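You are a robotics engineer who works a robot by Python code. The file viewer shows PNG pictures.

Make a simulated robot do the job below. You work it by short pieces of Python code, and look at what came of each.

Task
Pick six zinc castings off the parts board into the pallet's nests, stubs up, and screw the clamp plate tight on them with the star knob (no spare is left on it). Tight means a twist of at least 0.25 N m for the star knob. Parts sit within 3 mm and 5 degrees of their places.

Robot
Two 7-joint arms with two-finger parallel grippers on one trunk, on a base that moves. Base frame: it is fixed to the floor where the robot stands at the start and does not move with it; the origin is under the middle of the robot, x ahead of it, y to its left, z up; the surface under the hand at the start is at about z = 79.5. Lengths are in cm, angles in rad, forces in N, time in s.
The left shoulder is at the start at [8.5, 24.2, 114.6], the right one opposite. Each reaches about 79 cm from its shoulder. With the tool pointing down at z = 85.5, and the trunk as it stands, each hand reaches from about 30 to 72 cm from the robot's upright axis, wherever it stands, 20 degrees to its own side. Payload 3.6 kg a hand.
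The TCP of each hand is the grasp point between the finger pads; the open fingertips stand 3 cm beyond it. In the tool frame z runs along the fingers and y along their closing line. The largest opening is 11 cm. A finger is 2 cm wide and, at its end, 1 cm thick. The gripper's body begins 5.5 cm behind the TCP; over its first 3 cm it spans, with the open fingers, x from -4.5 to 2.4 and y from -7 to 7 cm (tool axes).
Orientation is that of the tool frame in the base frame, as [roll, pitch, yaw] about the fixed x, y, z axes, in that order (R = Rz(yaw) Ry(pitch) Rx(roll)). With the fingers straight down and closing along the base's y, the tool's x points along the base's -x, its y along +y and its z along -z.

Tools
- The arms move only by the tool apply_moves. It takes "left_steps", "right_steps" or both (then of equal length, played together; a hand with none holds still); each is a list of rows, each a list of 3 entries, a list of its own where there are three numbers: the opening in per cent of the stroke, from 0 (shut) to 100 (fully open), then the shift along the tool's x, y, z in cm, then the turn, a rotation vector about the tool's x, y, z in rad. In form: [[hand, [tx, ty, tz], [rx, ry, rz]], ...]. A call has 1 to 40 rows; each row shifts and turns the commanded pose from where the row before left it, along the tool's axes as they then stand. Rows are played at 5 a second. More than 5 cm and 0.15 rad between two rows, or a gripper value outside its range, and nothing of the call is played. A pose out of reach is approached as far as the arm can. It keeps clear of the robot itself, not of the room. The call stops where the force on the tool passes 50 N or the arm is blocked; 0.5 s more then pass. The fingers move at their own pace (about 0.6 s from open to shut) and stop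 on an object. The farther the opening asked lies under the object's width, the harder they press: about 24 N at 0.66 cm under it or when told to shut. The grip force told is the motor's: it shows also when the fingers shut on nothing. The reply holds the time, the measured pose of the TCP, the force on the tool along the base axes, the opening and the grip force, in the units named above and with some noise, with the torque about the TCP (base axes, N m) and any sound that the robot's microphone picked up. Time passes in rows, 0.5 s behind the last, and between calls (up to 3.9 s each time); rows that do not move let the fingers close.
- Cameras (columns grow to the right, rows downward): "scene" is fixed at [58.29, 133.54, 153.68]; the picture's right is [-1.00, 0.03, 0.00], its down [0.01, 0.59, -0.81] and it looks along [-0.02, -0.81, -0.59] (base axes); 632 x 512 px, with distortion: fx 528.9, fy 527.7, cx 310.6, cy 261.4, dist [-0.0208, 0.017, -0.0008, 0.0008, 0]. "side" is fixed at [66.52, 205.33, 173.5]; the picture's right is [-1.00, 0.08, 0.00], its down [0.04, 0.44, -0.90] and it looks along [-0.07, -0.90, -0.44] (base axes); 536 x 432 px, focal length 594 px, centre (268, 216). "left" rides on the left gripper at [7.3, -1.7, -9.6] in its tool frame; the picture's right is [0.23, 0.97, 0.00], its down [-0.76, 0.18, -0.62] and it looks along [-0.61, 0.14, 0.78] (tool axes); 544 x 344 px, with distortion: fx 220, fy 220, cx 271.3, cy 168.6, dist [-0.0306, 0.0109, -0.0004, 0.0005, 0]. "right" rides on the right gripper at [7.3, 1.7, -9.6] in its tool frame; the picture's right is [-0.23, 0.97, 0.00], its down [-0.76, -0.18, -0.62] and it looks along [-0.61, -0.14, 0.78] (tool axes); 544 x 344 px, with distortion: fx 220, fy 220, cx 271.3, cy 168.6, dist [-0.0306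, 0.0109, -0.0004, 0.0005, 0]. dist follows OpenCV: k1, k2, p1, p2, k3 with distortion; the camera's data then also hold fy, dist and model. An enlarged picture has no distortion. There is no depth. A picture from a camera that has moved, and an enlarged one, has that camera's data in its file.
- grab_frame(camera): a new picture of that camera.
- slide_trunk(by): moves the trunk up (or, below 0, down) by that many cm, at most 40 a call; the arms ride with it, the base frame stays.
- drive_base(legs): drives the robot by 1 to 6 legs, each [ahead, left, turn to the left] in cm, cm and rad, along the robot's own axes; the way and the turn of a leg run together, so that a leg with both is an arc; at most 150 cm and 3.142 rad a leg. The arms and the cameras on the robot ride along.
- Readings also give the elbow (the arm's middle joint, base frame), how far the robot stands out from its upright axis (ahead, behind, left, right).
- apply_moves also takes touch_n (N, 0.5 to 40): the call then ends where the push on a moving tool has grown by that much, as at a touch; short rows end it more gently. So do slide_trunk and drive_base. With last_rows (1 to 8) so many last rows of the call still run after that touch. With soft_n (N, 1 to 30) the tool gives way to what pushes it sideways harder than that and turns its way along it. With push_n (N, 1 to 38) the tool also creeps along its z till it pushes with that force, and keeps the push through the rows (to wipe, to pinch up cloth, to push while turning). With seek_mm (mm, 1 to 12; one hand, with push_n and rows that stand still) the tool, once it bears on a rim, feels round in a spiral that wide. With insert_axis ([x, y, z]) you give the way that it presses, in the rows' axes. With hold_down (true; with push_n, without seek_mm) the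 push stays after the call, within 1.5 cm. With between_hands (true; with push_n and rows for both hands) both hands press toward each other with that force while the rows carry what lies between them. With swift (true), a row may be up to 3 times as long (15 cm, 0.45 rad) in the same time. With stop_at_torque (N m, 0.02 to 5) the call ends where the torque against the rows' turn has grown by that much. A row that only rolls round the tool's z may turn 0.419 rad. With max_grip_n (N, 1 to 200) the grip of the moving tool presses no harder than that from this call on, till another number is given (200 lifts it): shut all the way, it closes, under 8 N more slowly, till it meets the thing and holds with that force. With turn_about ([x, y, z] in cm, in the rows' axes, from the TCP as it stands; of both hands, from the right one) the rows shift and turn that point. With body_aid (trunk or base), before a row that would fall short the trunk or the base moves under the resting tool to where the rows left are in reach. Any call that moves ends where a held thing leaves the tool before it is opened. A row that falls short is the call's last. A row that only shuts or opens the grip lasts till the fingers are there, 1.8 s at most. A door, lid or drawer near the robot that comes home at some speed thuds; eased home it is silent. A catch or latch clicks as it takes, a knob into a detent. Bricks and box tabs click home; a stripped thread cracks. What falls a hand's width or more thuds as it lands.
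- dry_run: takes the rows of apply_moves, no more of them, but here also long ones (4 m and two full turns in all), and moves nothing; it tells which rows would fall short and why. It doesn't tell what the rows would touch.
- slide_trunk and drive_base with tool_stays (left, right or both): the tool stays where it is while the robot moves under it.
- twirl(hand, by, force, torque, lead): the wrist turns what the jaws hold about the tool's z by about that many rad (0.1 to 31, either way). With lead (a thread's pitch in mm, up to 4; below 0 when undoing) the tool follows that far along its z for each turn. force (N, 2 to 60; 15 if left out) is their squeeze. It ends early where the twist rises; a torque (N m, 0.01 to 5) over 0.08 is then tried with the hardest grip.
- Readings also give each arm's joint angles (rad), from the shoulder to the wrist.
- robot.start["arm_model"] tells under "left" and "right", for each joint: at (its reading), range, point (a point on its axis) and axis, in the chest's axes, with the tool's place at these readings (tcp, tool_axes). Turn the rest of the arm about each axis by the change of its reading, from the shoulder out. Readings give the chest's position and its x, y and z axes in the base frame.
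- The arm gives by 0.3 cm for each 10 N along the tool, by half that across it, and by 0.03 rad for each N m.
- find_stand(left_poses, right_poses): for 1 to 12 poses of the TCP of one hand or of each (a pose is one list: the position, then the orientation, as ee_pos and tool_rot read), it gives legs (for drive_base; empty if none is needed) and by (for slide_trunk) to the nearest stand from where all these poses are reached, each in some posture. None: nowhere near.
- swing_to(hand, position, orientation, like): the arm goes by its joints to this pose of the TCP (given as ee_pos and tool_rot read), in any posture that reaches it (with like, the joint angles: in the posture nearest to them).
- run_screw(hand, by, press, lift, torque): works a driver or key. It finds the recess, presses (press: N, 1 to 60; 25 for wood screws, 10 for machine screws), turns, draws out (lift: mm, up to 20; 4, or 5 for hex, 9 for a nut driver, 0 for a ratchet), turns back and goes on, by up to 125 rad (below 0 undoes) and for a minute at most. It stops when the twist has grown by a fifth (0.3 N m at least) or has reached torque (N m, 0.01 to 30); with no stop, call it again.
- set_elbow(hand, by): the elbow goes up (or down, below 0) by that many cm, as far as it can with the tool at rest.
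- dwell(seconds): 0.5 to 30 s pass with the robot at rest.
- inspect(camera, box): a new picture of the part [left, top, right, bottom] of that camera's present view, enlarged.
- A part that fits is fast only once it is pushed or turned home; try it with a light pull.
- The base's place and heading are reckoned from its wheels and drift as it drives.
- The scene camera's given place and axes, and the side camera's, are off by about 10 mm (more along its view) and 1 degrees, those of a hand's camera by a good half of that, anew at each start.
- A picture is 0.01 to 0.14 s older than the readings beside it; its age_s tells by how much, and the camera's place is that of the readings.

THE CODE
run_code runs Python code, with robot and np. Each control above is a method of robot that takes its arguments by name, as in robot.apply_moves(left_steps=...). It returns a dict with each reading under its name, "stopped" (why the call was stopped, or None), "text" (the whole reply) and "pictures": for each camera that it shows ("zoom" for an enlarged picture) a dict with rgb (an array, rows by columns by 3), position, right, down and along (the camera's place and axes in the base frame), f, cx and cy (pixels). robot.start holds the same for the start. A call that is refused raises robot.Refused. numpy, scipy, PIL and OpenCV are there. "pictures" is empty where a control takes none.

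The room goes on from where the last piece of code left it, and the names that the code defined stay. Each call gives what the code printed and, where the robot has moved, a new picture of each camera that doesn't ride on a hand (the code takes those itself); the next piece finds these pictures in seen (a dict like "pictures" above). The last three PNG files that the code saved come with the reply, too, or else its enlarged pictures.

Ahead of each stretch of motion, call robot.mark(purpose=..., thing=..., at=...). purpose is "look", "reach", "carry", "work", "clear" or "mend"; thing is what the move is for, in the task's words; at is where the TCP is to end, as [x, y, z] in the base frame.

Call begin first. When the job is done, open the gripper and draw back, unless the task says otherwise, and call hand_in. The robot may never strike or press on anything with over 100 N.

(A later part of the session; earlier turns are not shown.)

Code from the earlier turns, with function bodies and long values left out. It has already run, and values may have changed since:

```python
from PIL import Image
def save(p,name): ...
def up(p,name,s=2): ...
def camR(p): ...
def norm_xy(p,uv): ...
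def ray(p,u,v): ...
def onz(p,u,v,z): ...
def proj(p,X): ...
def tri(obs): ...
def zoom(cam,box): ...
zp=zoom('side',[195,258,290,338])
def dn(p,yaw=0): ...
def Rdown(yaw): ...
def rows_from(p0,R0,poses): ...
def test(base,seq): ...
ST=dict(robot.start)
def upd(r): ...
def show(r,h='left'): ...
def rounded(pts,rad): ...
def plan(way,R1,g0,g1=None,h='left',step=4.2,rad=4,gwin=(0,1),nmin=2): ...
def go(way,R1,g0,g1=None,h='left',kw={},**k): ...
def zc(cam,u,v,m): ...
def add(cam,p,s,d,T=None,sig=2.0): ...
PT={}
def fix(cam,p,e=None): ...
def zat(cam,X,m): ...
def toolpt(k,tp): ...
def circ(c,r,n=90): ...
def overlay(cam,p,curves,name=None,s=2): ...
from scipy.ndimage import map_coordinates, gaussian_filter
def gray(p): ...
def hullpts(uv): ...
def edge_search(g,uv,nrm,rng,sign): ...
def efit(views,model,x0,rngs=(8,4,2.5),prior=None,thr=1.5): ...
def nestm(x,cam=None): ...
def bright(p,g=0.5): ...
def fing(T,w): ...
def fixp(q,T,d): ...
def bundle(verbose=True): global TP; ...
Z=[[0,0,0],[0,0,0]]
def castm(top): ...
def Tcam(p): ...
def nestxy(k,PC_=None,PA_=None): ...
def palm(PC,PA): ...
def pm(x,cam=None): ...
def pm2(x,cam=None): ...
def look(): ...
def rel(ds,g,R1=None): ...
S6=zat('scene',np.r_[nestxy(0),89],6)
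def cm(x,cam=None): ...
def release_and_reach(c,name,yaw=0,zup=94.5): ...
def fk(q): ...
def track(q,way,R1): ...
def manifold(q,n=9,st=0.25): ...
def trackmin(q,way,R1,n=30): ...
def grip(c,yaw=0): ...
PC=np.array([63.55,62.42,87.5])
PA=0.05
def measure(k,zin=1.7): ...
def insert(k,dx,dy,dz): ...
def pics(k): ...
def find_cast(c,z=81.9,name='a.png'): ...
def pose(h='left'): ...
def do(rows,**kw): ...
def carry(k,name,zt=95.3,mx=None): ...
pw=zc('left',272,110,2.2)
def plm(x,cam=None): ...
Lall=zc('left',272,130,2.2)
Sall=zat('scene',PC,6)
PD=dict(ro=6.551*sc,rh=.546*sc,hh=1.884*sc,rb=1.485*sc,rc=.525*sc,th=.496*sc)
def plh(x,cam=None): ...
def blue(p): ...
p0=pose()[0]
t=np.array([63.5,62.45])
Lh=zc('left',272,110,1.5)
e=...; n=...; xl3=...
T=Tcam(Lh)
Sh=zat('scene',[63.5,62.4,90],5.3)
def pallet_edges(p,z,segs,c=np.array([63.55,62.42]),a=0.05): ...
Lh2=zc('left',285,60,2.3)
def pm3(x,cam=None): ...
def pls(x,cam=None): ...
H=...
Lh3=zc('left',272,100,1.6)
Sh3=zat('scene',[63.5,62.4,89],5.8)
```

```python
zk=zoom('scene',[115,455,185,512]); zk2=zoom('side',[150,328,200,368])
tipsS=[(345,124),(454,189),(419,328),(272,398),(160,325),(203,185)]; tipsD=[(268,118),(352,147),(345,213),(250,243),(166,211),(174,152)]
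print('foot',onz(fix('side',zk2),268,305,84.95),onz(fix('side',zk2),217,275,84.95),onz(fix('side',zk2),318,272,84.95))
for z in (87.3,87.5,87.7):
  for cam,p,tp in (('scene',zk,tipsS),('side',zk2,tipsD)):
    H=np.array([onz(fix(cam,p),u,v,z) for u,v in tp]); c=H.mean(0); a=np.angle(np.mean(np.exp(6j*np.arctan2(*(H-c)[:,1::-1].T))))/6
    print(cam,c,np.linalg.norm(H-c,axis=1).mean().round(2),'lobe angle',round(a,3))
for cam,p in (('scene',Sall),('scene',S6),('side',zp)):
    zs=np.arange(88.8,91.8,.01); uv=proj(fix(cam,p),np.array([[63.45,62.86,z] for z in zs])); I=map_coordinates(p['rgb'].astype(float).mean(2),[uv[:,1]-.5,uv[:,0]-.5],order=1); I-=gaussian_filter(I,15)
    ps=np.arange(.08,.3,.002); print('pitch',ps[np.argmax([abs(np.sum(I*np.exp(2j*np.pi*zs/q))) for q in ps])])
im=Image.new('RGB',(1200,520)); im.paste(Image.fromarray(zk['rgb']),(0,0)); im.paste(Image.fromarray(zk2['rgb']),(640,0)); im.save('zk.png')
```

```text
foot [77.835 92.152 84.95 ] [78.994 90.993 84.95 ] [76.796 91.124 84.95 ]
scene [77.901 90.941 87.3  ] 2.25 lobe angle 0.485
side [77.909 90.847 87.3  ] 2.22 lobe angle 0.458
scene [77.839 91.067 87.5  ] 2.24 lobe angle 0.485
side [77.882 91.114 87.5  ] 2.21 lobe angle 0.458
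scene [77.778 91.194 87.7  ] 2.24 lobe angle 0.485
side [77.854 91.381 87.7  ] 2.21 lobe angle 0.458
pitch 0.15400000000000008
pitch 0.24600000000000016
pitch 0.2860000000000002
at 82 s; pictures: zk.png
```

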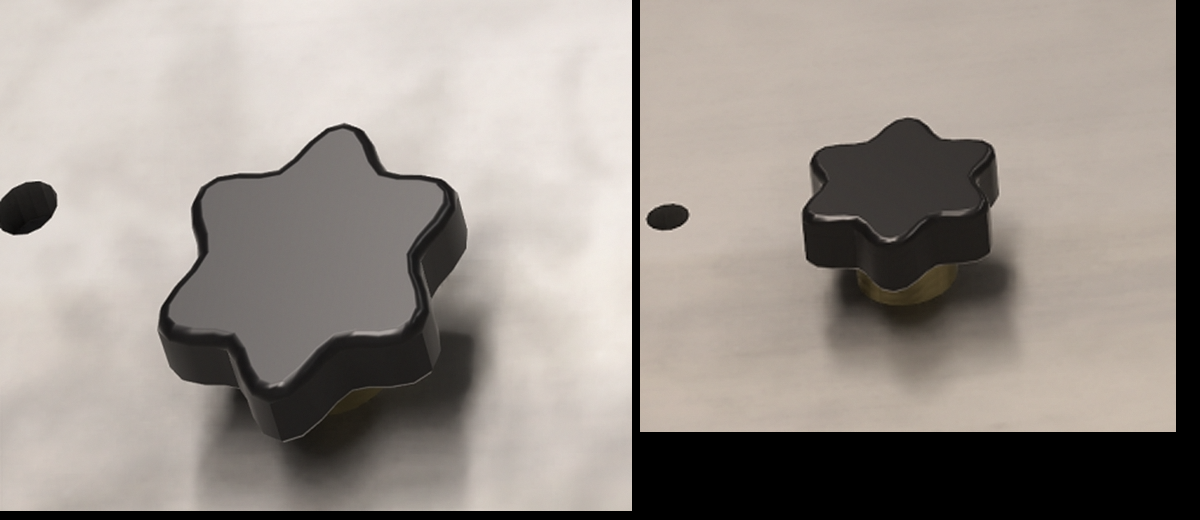

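```python
p0=pose()[0]; K=np.array([77.95,91.2,87.4]); ky=.475
way=[(p0[0],p0[1],97.2),(K[0],K[1],95),(K[0],K[1],91.6)]
print(trackmin(ST['left_joint angles'],way,Rdown(ky)))
rows=plan(way,Rdown(ky),44,53,rad=[2.2,3]); tx=robot.dry_run(left_steps=rows+[[53,[0,0,2.8],[0,0,0]]])['text']; print(tx); assert 'every row' in tx
robot.mark(purpose='clear',thing='clamp plate',at=[float(a) for a in p0])
do([[44,*Z]])
robot.mark(purpose='reach',thing='star knob',at=[float(K[0]),float(K[1]),88.8])
r=do(rows)
Lk=zat('left',K,2.6); up(bright(Lk,.7),'a.png'); Spl=zat('scene',[63.5,62.4,89.5],5.8); up(bright(Spl,.7),'b.png'); Dpl=zat('side',[63.5,62.4,91],9); Sk=zat('scene',K+[0,0,1],6); up(bright(Sk,.7),'c.png'); print(Tcam(Lk)[0])
```

```text
(array([ 0.918,  1.879, -1.909,  1.024,  2.786, -1.045,  0.567]), array([ 54.768,  85.035, 126.847]), np.float64(126.84658973945311), np.float64(0.07674240487855499))
every row is in reach
stopped: None | t 82.4 pos [63.65, 62.46, 92.48] rot [-3.141, -0.002, -3.14] F [0.1, 0.4, -0.4] T [0.02, 0.04, 0.01] w 4.84 g 0.1
   q [0.278, 1.997, -0.981, 2.108, 1.808, -0.806, 1.546] elbow [56.4, 79.7, 133.68] base [6.99, 58.81, -1.057] chest [8.78, 55.19, 122.98]
    ["left joints allow a turn about the tool's z of: [4.538, -2.443]"]
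stopped: None | t 85.3 pos [77.95, 91.14, 91.59] rot [3.141, 0.0, -2.669] F [0.1, -0.2, 0.0] T [-0.01, -0.03, 0.0] w 5.77 g 0.1
   q [1.176, 1.911, -1.995, 1.028, 2.595, -1.114, 0.675] elbow [53.79, 86.66, 125.55] base [6.99, 58.81, -1.057] chest [8.81, 55.26, 123.04]
    ["left joints allow a turn about the tool's z of: [4.014, -2.443]"]
[78.015 91.24  91.554]
at 85 s; pictures: scene, side, a.png, b.png, c.png
```

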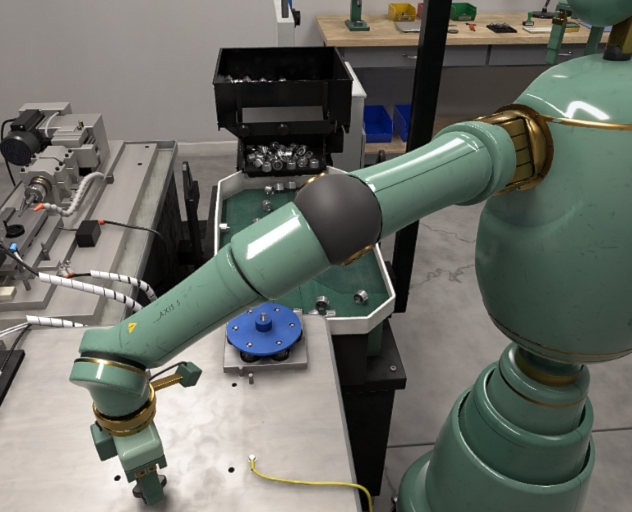

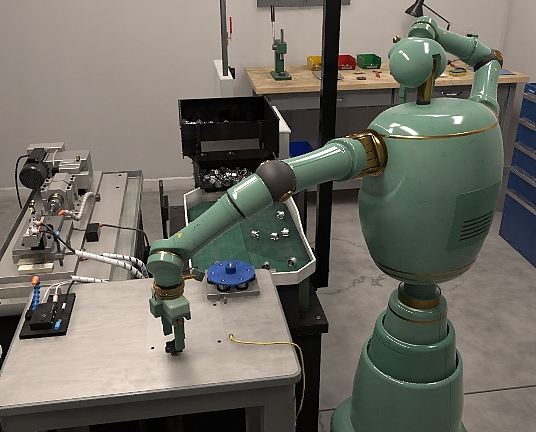

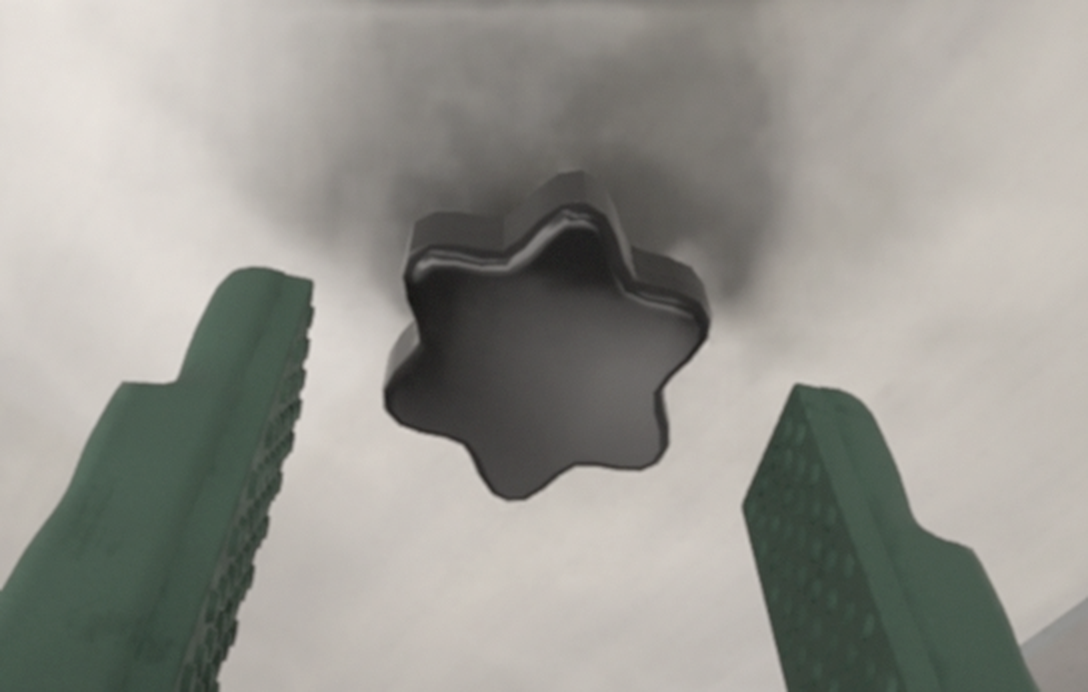

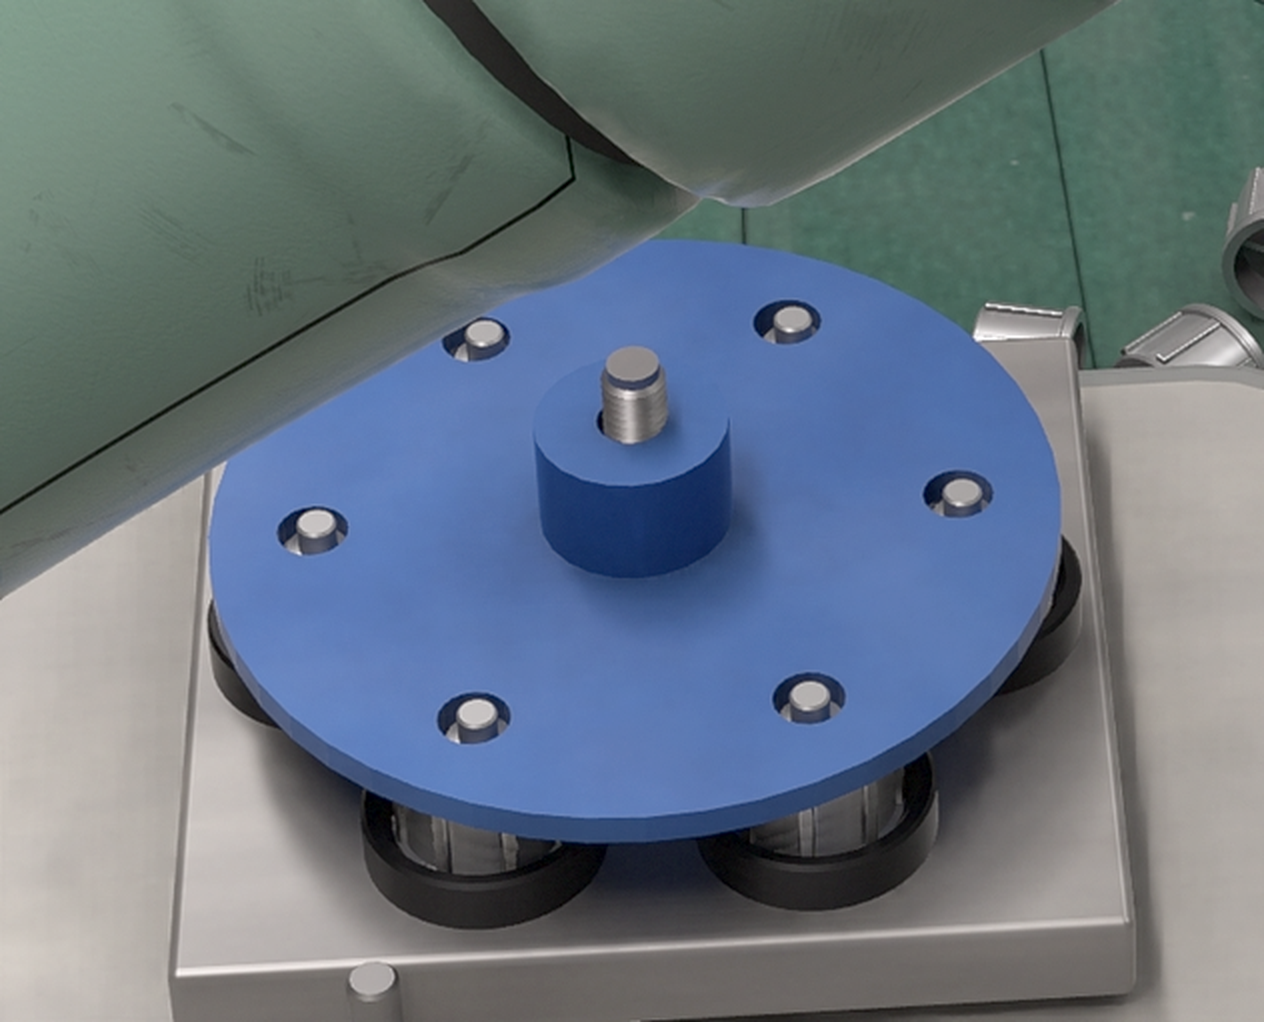

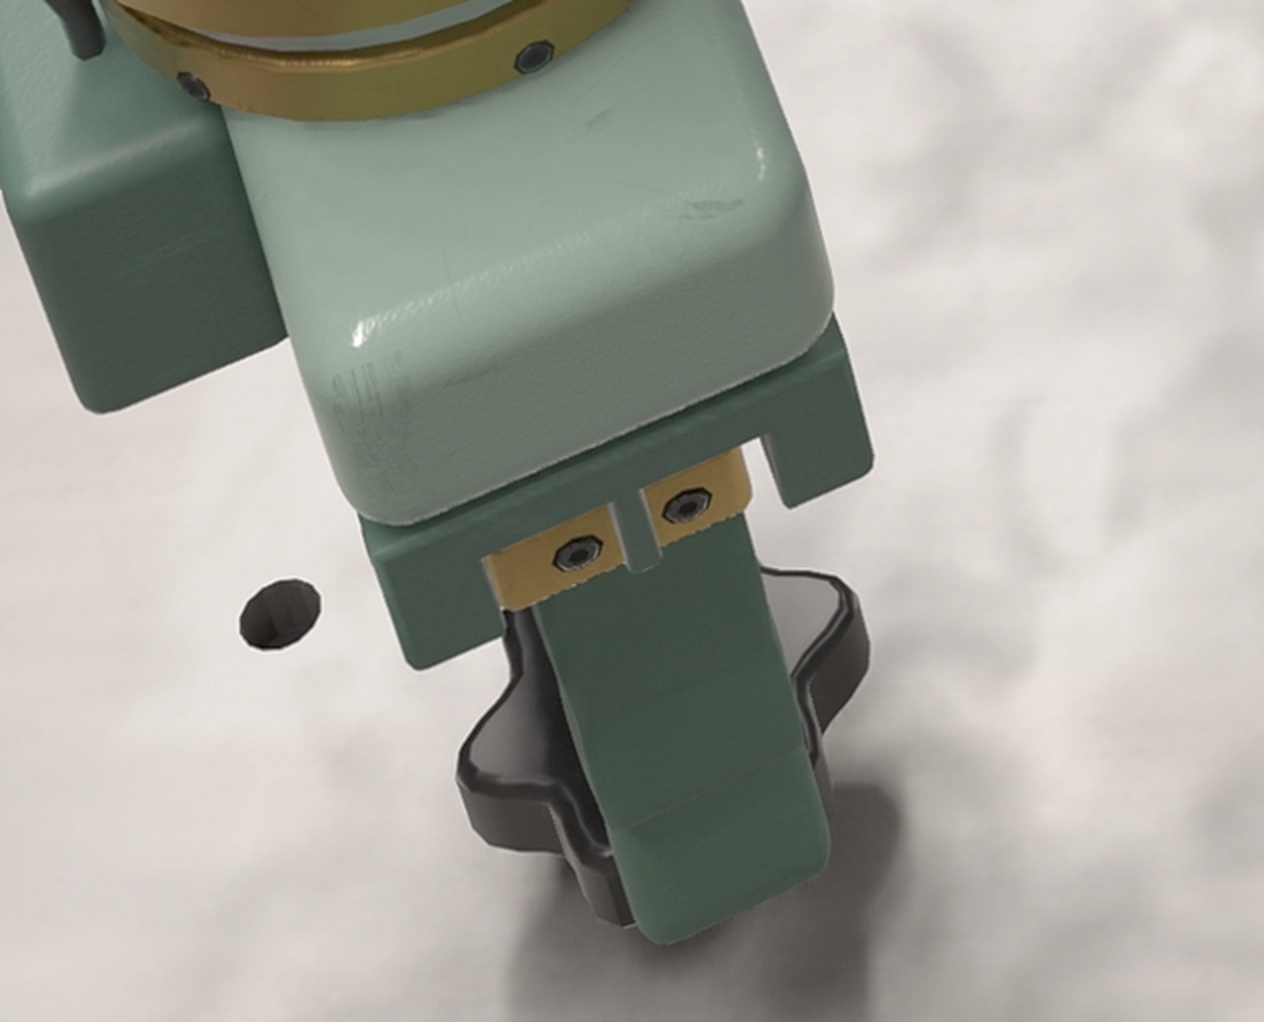

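```python
tipsL=[(579,203),(709,326),(656,463),(512,500),(386,409),(414,256)]
for z in (87.0,87.15,87.3,87.45):
    H=np.array([onz(fix('left',Lk),u/2,v/2,z) for u,v in tipsL]); c=H.mean(0); a=np.angle(np.mean(np.exp(6j*np.arctan2(*(H-c)[:,1::-1].T))))/6
    print(c,np.linalg.norm(H-c,axis=1).round(2),np.linalg.norm(H-c,axis=1).mean().round(3),round(a,3))
T=Tcam(Lk); print(proj(fix('scene',Sk),T[0]+T[1].apply([0,5.77/2+.9,2.95]))*2)
overlay('scene',bright(Sk,.7),fing(T,5.77)+[circ([77.84,91.07,87.5],2.24,60)],'a.png')
Dk=zat('side',K+[0,0,1],8); overlay('side',bright(Dk,.7),fing(T,5.77)+[circ([77.88,91.11,87.5],2.24,60),circ([77.88,91.07,84.95],1.1,40)],'b.png');
```

```text
[78.331 91.539 87.   ] [2.34 2.28 2.29 2.3  2.29 2.31] 2.302 0.484
[78.268 91.482 87.15 ] [2.31 2.26 2.27 2.27 2.27 2.28] 2.276 0.484
[78.205 91.425 87.3  ] [2.29 2.23 2.24 2.24 2.24 2.26] 2.251 0.484
[78.141 91.368 87.45 ] [2.26 2.21 2.22 2.22 2.22 2.23] 2.225 0.484
[[714.333 920.53 ]]
at 85 s; pictures: a.png, b.png
```

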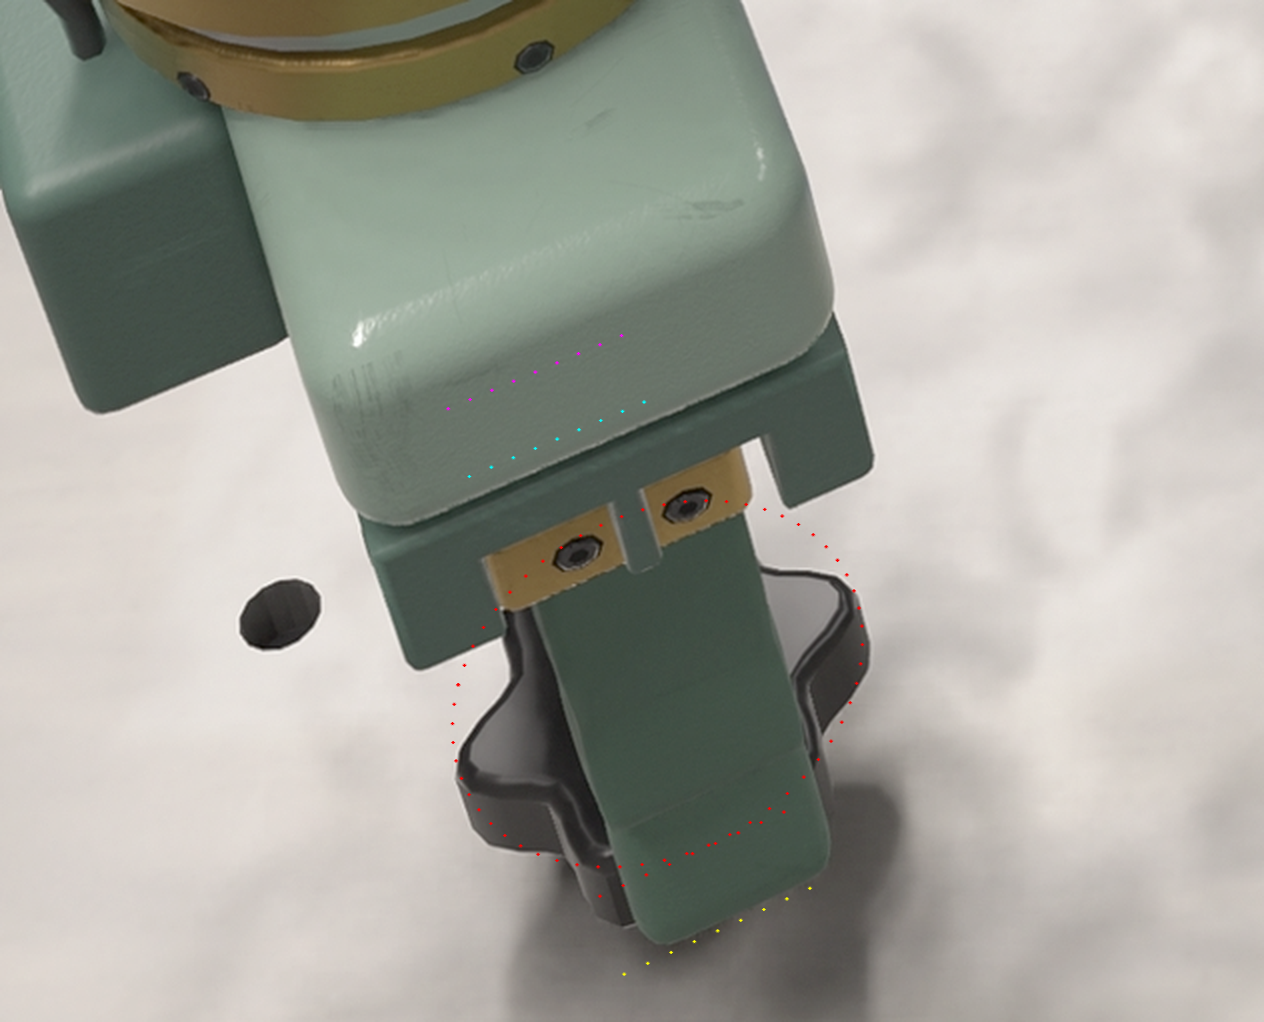

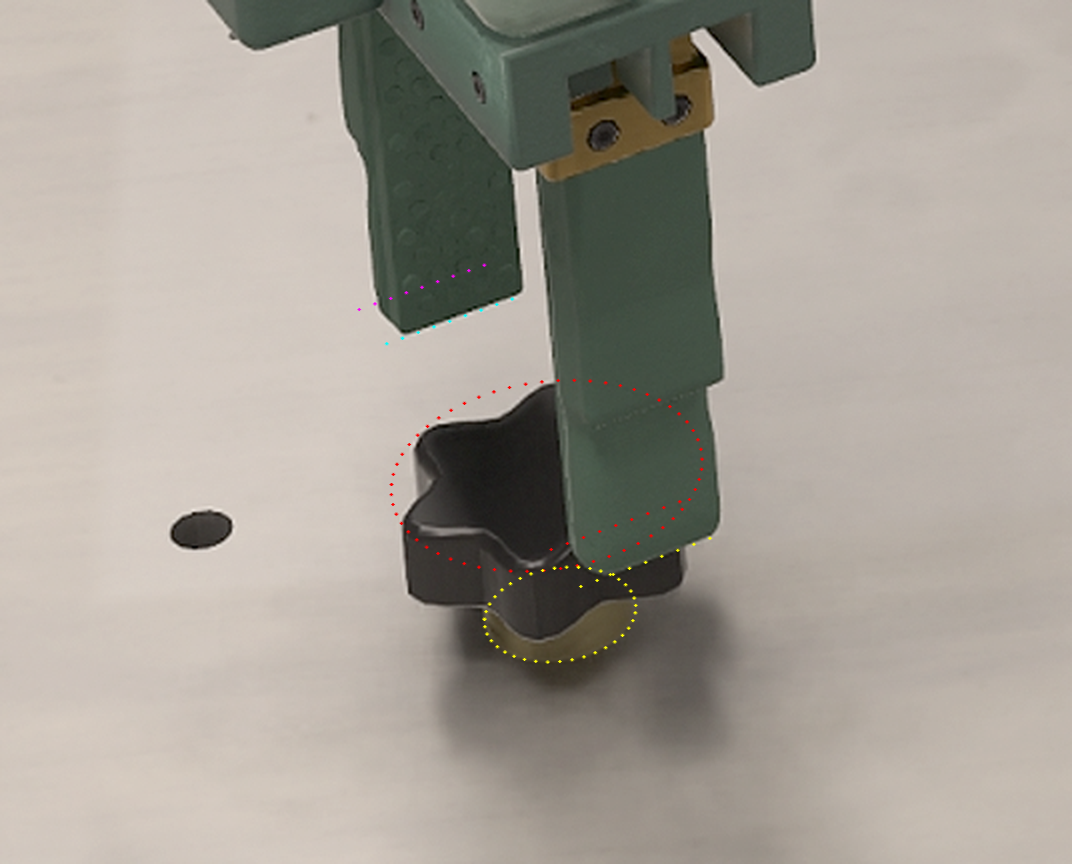

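```python
r=do(plan([(78.15,91.38,88.85)],Rdown(.484),53,step=1.3)+[[0,*Z]],max_grip_n=200)
T=pose(); Lk2=zat('left',T[0]-[0,0,1.8],2.8); up(bright(Lk2,.7),'a.png'); Sk2=zat('scene',K,6); up(bright(Sk2,.7),'b.png'); Dk2=zat('side',K,8); up(bright(Dk2,.7),'c.png'); print(T[0])
```

```text
stopped: None | t 87.7 pos [77.93, 91.22, 88.72] rot [3.14, 0.001, -2.661] F [-0.8, 0.7, 1.1] T [-0.01, -0.01, 0.0] w 3.88 g 24.1
   q [1.314, 1.857, -2.169, 0.963, 2.616, -1.073, 0.637] elbow [54.52, 86.2, 123.5] base [6.99, 58.81, -1.057] chest [8.87, 55.18, 123.03]
    ["left joints allow a turn about the tool's z of: [4.014, -2.443]"]
[78.054 91.306 88.702]
at 88 s; pictures: scene, side, a.png, b.png, c.png
```

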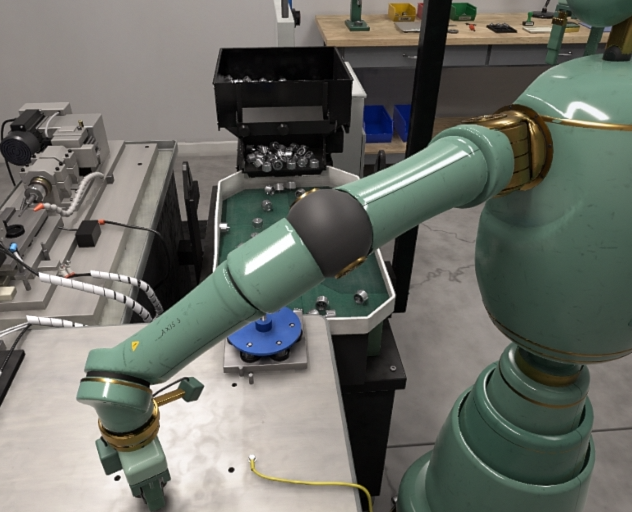

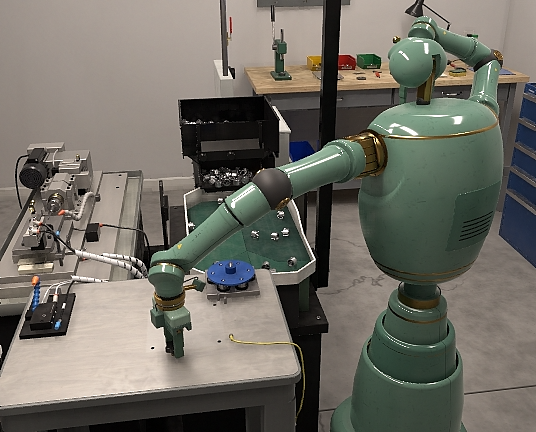

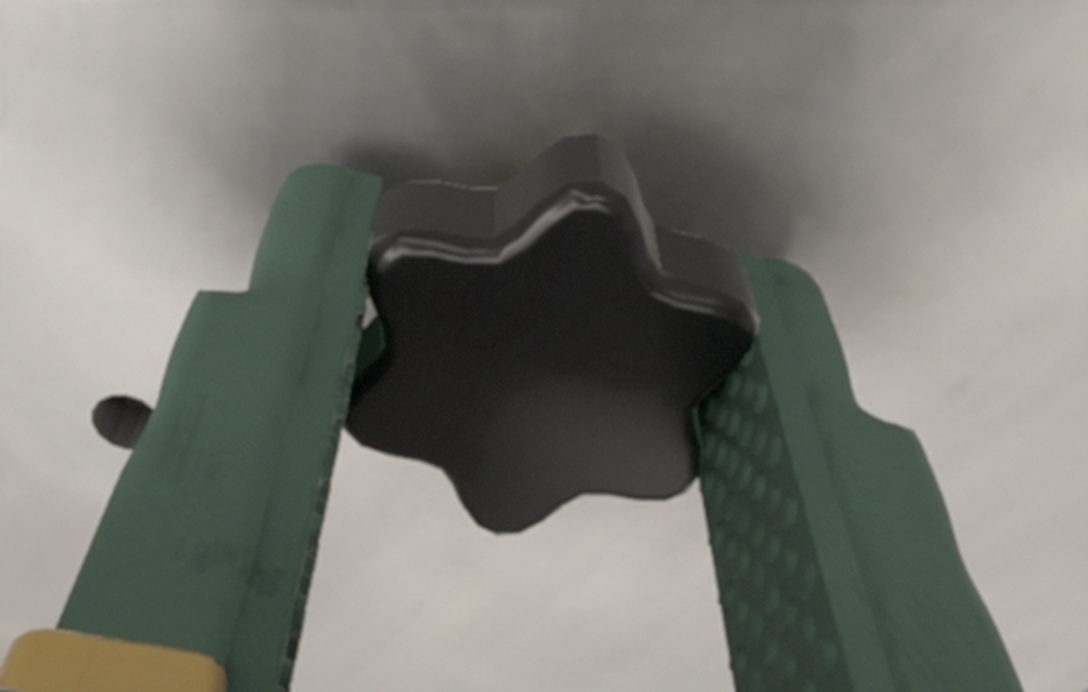

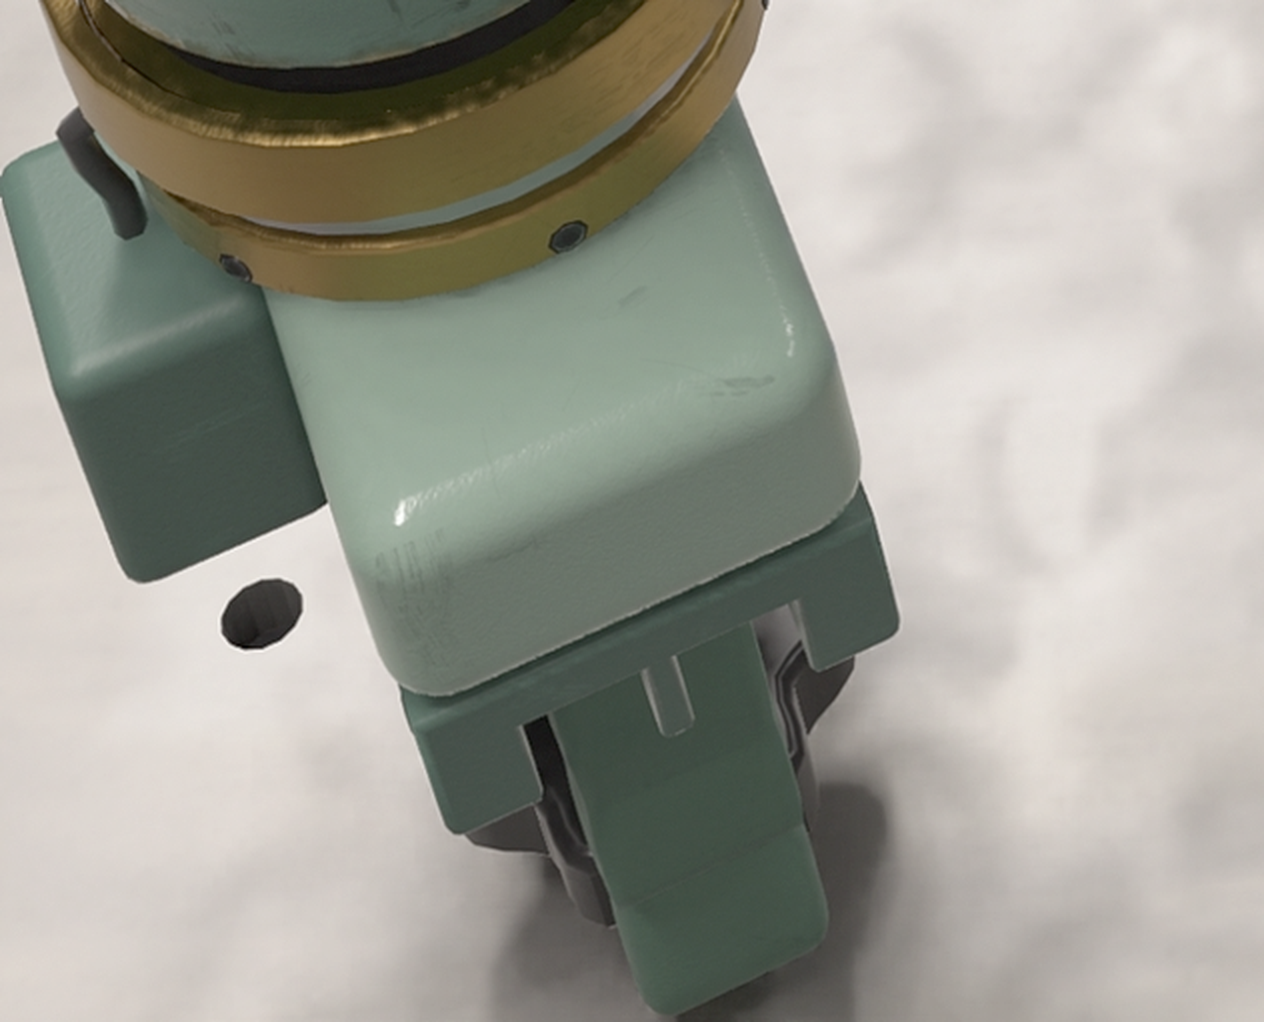

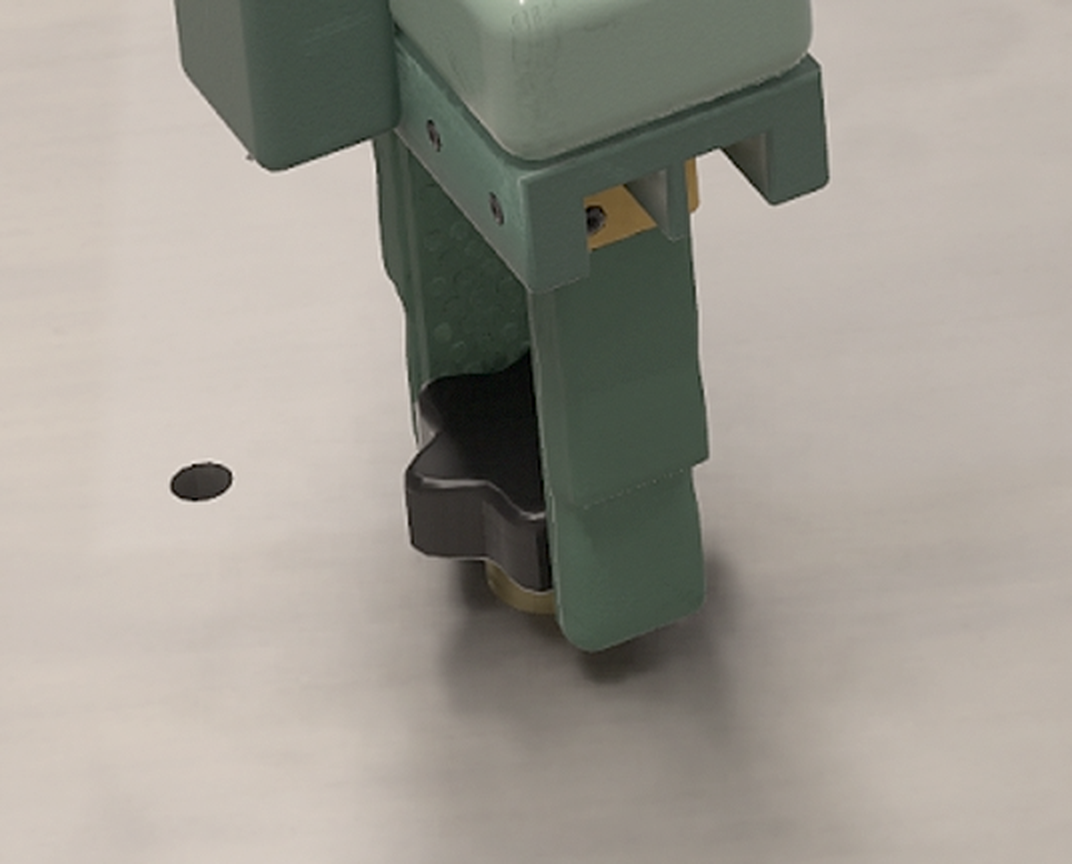

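```python
T=Tcam(Lk2)
for z in (87.2,87.35):
    H=np.array([onz(fix('left',Lk2),u/2,v/2,z) for u,v in [(590,180),(757,322),(685,493),(503,533),(346,428),(380,238)]]); c=H.mean(0); print(T[1].inv().apply(c-T[0]),np.linalg.norm(H-c,axis=1).mean())
p0=pose()[0]; t=np.array([63.5,62.45])
robot.mark(purpose='carry',thing='star knob onto the stud',at=[63.55,62.45,96.0])
rows=plan([(p0[0],p0[1],94),(t[0]+2,t[1]+4,98.3),(t[0],t[1],98.2),(t[0],t[1],96.9)],Rdown(0),0,rad=[3.5,2,1.5],step=4); tx=robot.dry_run(left_steps=rows)['text']; assert 'every row' in tx
r=do(rows)
Lq=zc('left',272,100,1.7); T=Tcam(Lq); xq,e,n=efit([('left',blue(Lq))],plh,[63.6,62.47,89.25,.05,6.589,1.895],rngs=(9,4,2),thr=3,prior=[1,1,1,1,.002,.002]); print('plate',xq,e,n,'hand',T[0])
overlay('left',bright(Lq,.7),[circ(c,r_,40) for c,r_,_,_ in plh(xq)]+[circ(xq[:3],PD['rb'],40),circ(xq[:3]+[0,0,1.895],PD['rb'],40)],'a.png')
Lk3=zat('left',T[0]-[0,0,1.8],2.8); up(bright(Lk3,.7),'b.png'); Sq=zat('scene',[63.5,62.4,91.5],6); up(bright(Sq,.7),'c.png')
```

```text
[-0.17   0.039  1.502] 2.2901204740932495
[-0.068  0.013  1.352] 2.2575227062298033
stopped: None | t 90.6 pos [63.4, 62.38, 96.84] rot [-3.138, 0.0, 3.141] F [-0.6, 0.0, -0.7] T [-0.01, -0.01, 0.0] w 3.88 g 24.2
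   q [0.819, 1.997, -1.239, 2.166, 1.906, -1.166, 1.602] elbow [53.94, 84.91, 131.14] base [6.99, 58.81, -1.057] chest [8.85, 55.12, 123.11]
    ["left joints allow a turn about the tool's z of: [4.712, -1.396]"]
plate [63.672 62.382 89.168  0.06   6.589  1.895] 0.2569658868418355 200 hand [63.432 62.315 96.83 ]
at 91 s; pictures: scene, side, a.png, b.png, c.png
```

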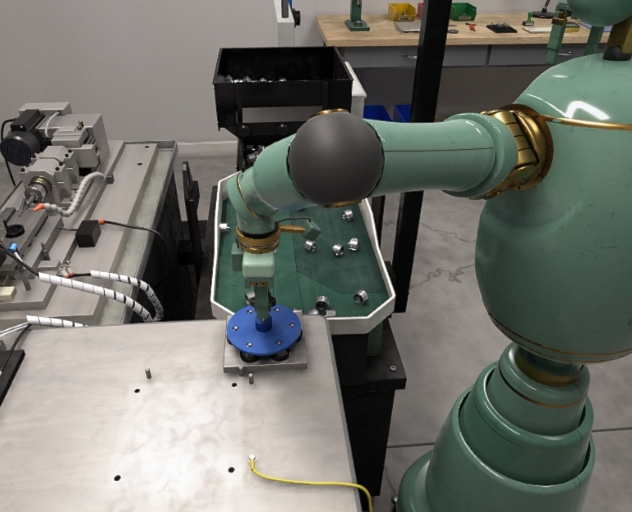

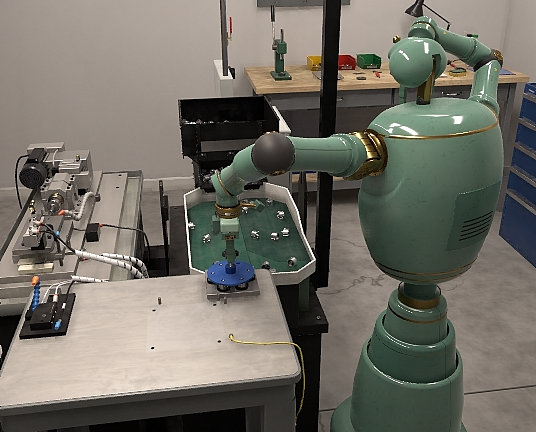

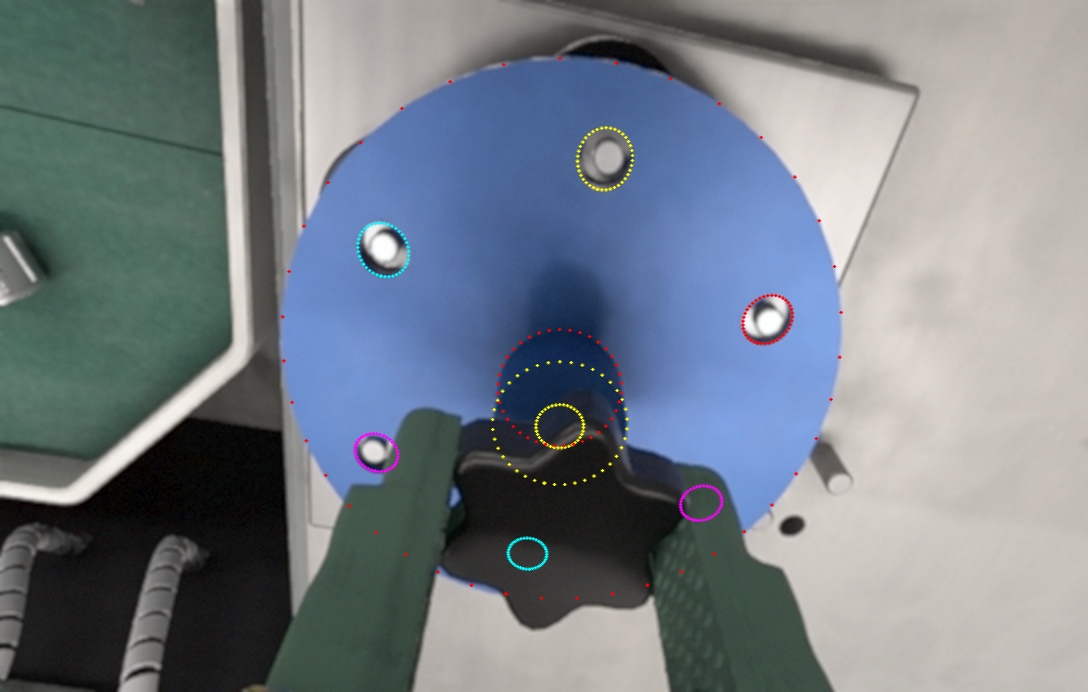

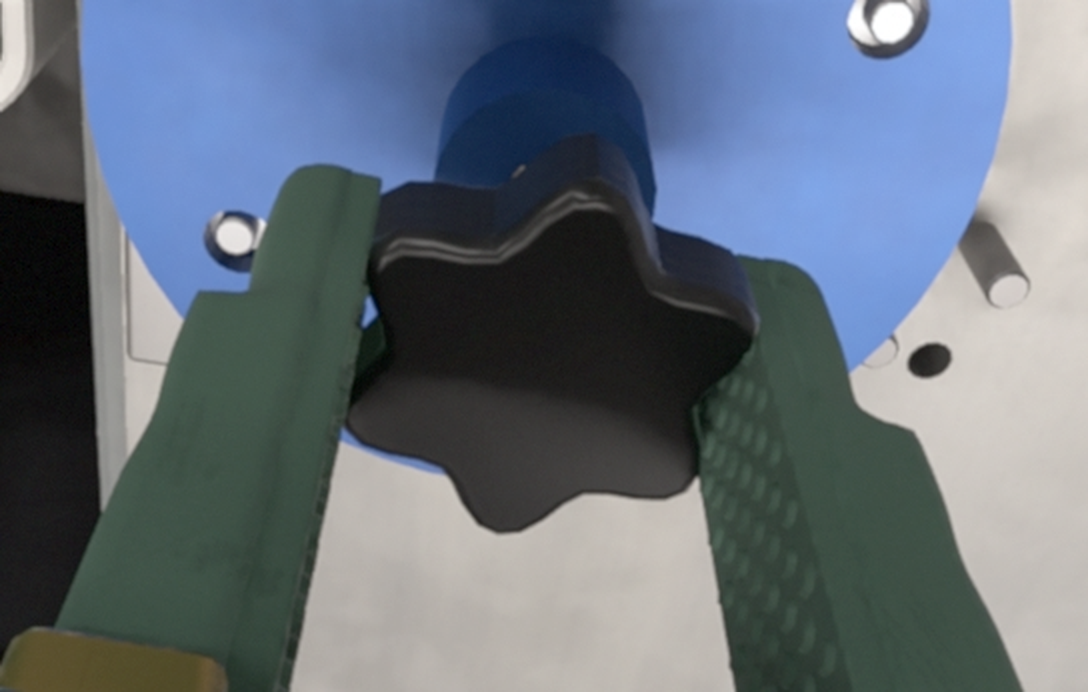

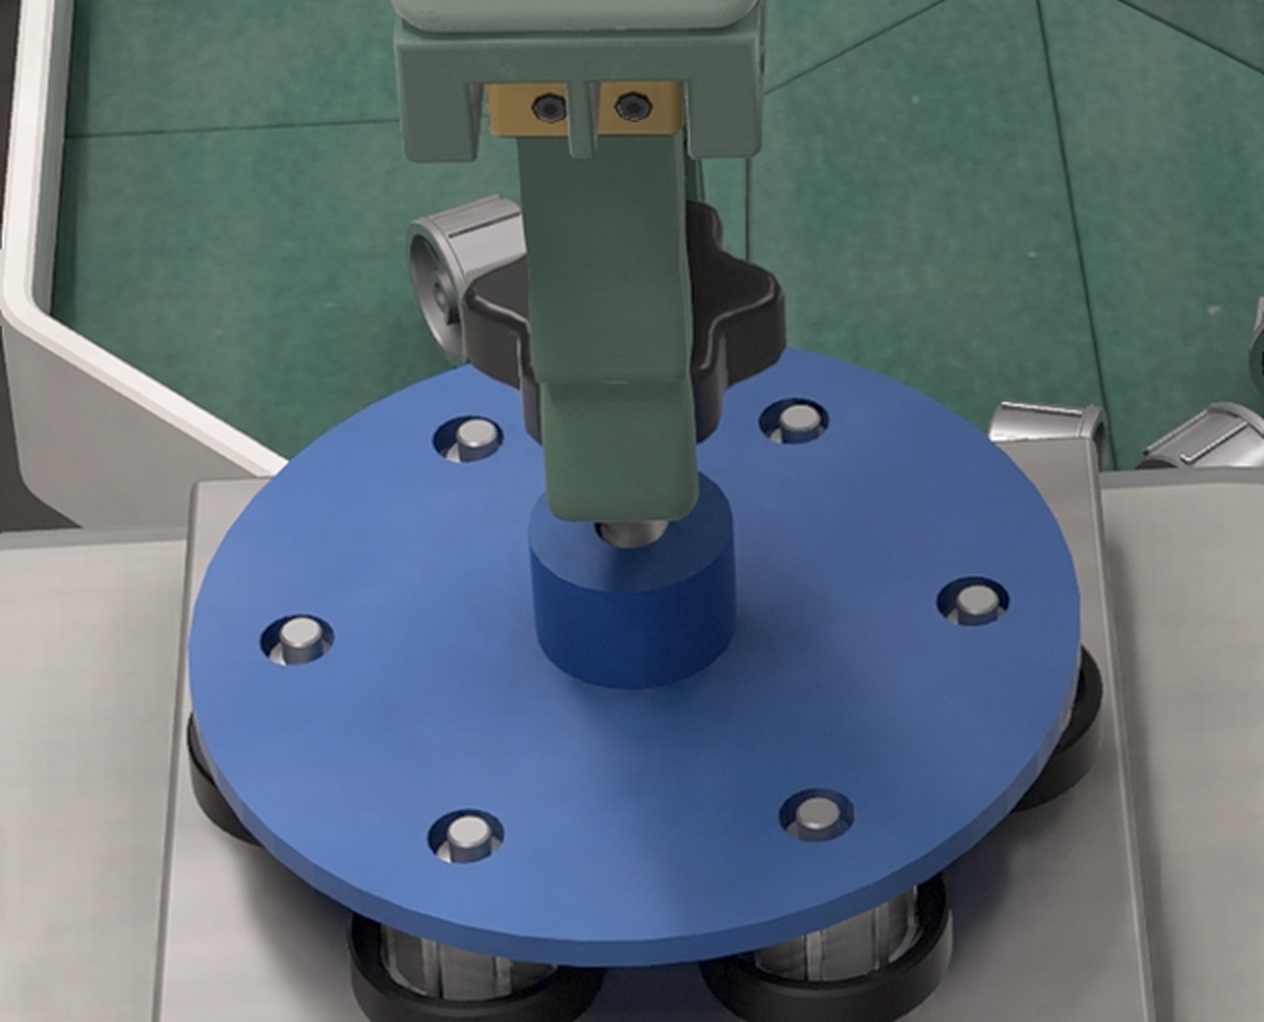

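```python
print(proj(fix('scene',Sq),[[63.45,62.38,95.6],[63.45,62.38,91.2]])*2)
def gap():
    p=zc('left',272,100,1.7); T=Tcam(p); x,e,n=efit([('left',blue(p))],plh,[63.65,62.42,89.2,.06,6.589,1.895],rngs=(9,4,2),thr=3,prior=[1,1,1,1,.002,.002])
    print('plate',x[:4],round(e,2),n,'hand-plate',T[0]-x[:3],'hand',T[0]); return p
r=do(rel([(.04,.065,-.4),(0,0,-.2),(0,0,-.15),(0,0,-.12),(0,0,-.12),(0,0,-.12),(0,0,-.12),(0,0,-.12)],0,Rdown(0)),touch_n=5)
up(bright(gap(),.7),'a.png'); up(bright(zat('scene',[63.5,62.4,91.5],6),.7),'b.png'); up(bright(zat('side',[63.5,62.4,92],9),.7),'c.png')
```

```text
[[621.598 292.916]
 [636.055 527.673]]
stopped: stopped in row 8 (left hand): the force on the tool changed by as much as was asked; the commanded pose now lies on the row's line, as far along as the tool got | t 92.8 pos [63.41, 62.38, 95.6] rot [3.139, -0.002, -3.141] F [-2.1, -1.2, -1.2] T [-0.02, 0.04, 0.01] w 3.88 g 24.0
   q [0.803, 1.97, -1.258, 2.15, 1.871, -1.145, 1.609] elbow [54.43, 84.31, 130.96] base [6.99, 58.81, -1.057] chest [8.83, 55.1, 123.11]
    ["left joints allow a turn about the tool's z of: [4.712, -1.396]", "stopped in row 8 (left hand): the force on the tool changed by as much as was asked; the commanded pose now lies on the row's line, as far along as the tool got"]
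plate [63.838 62.348 89.159  0.059] 0.29 185 hand-plate [-0.218 -0.036  6.413] hand [63.62  62.312 95.572]
at 93 s; pictures: scene, side, a.png, b.png, c.png
```

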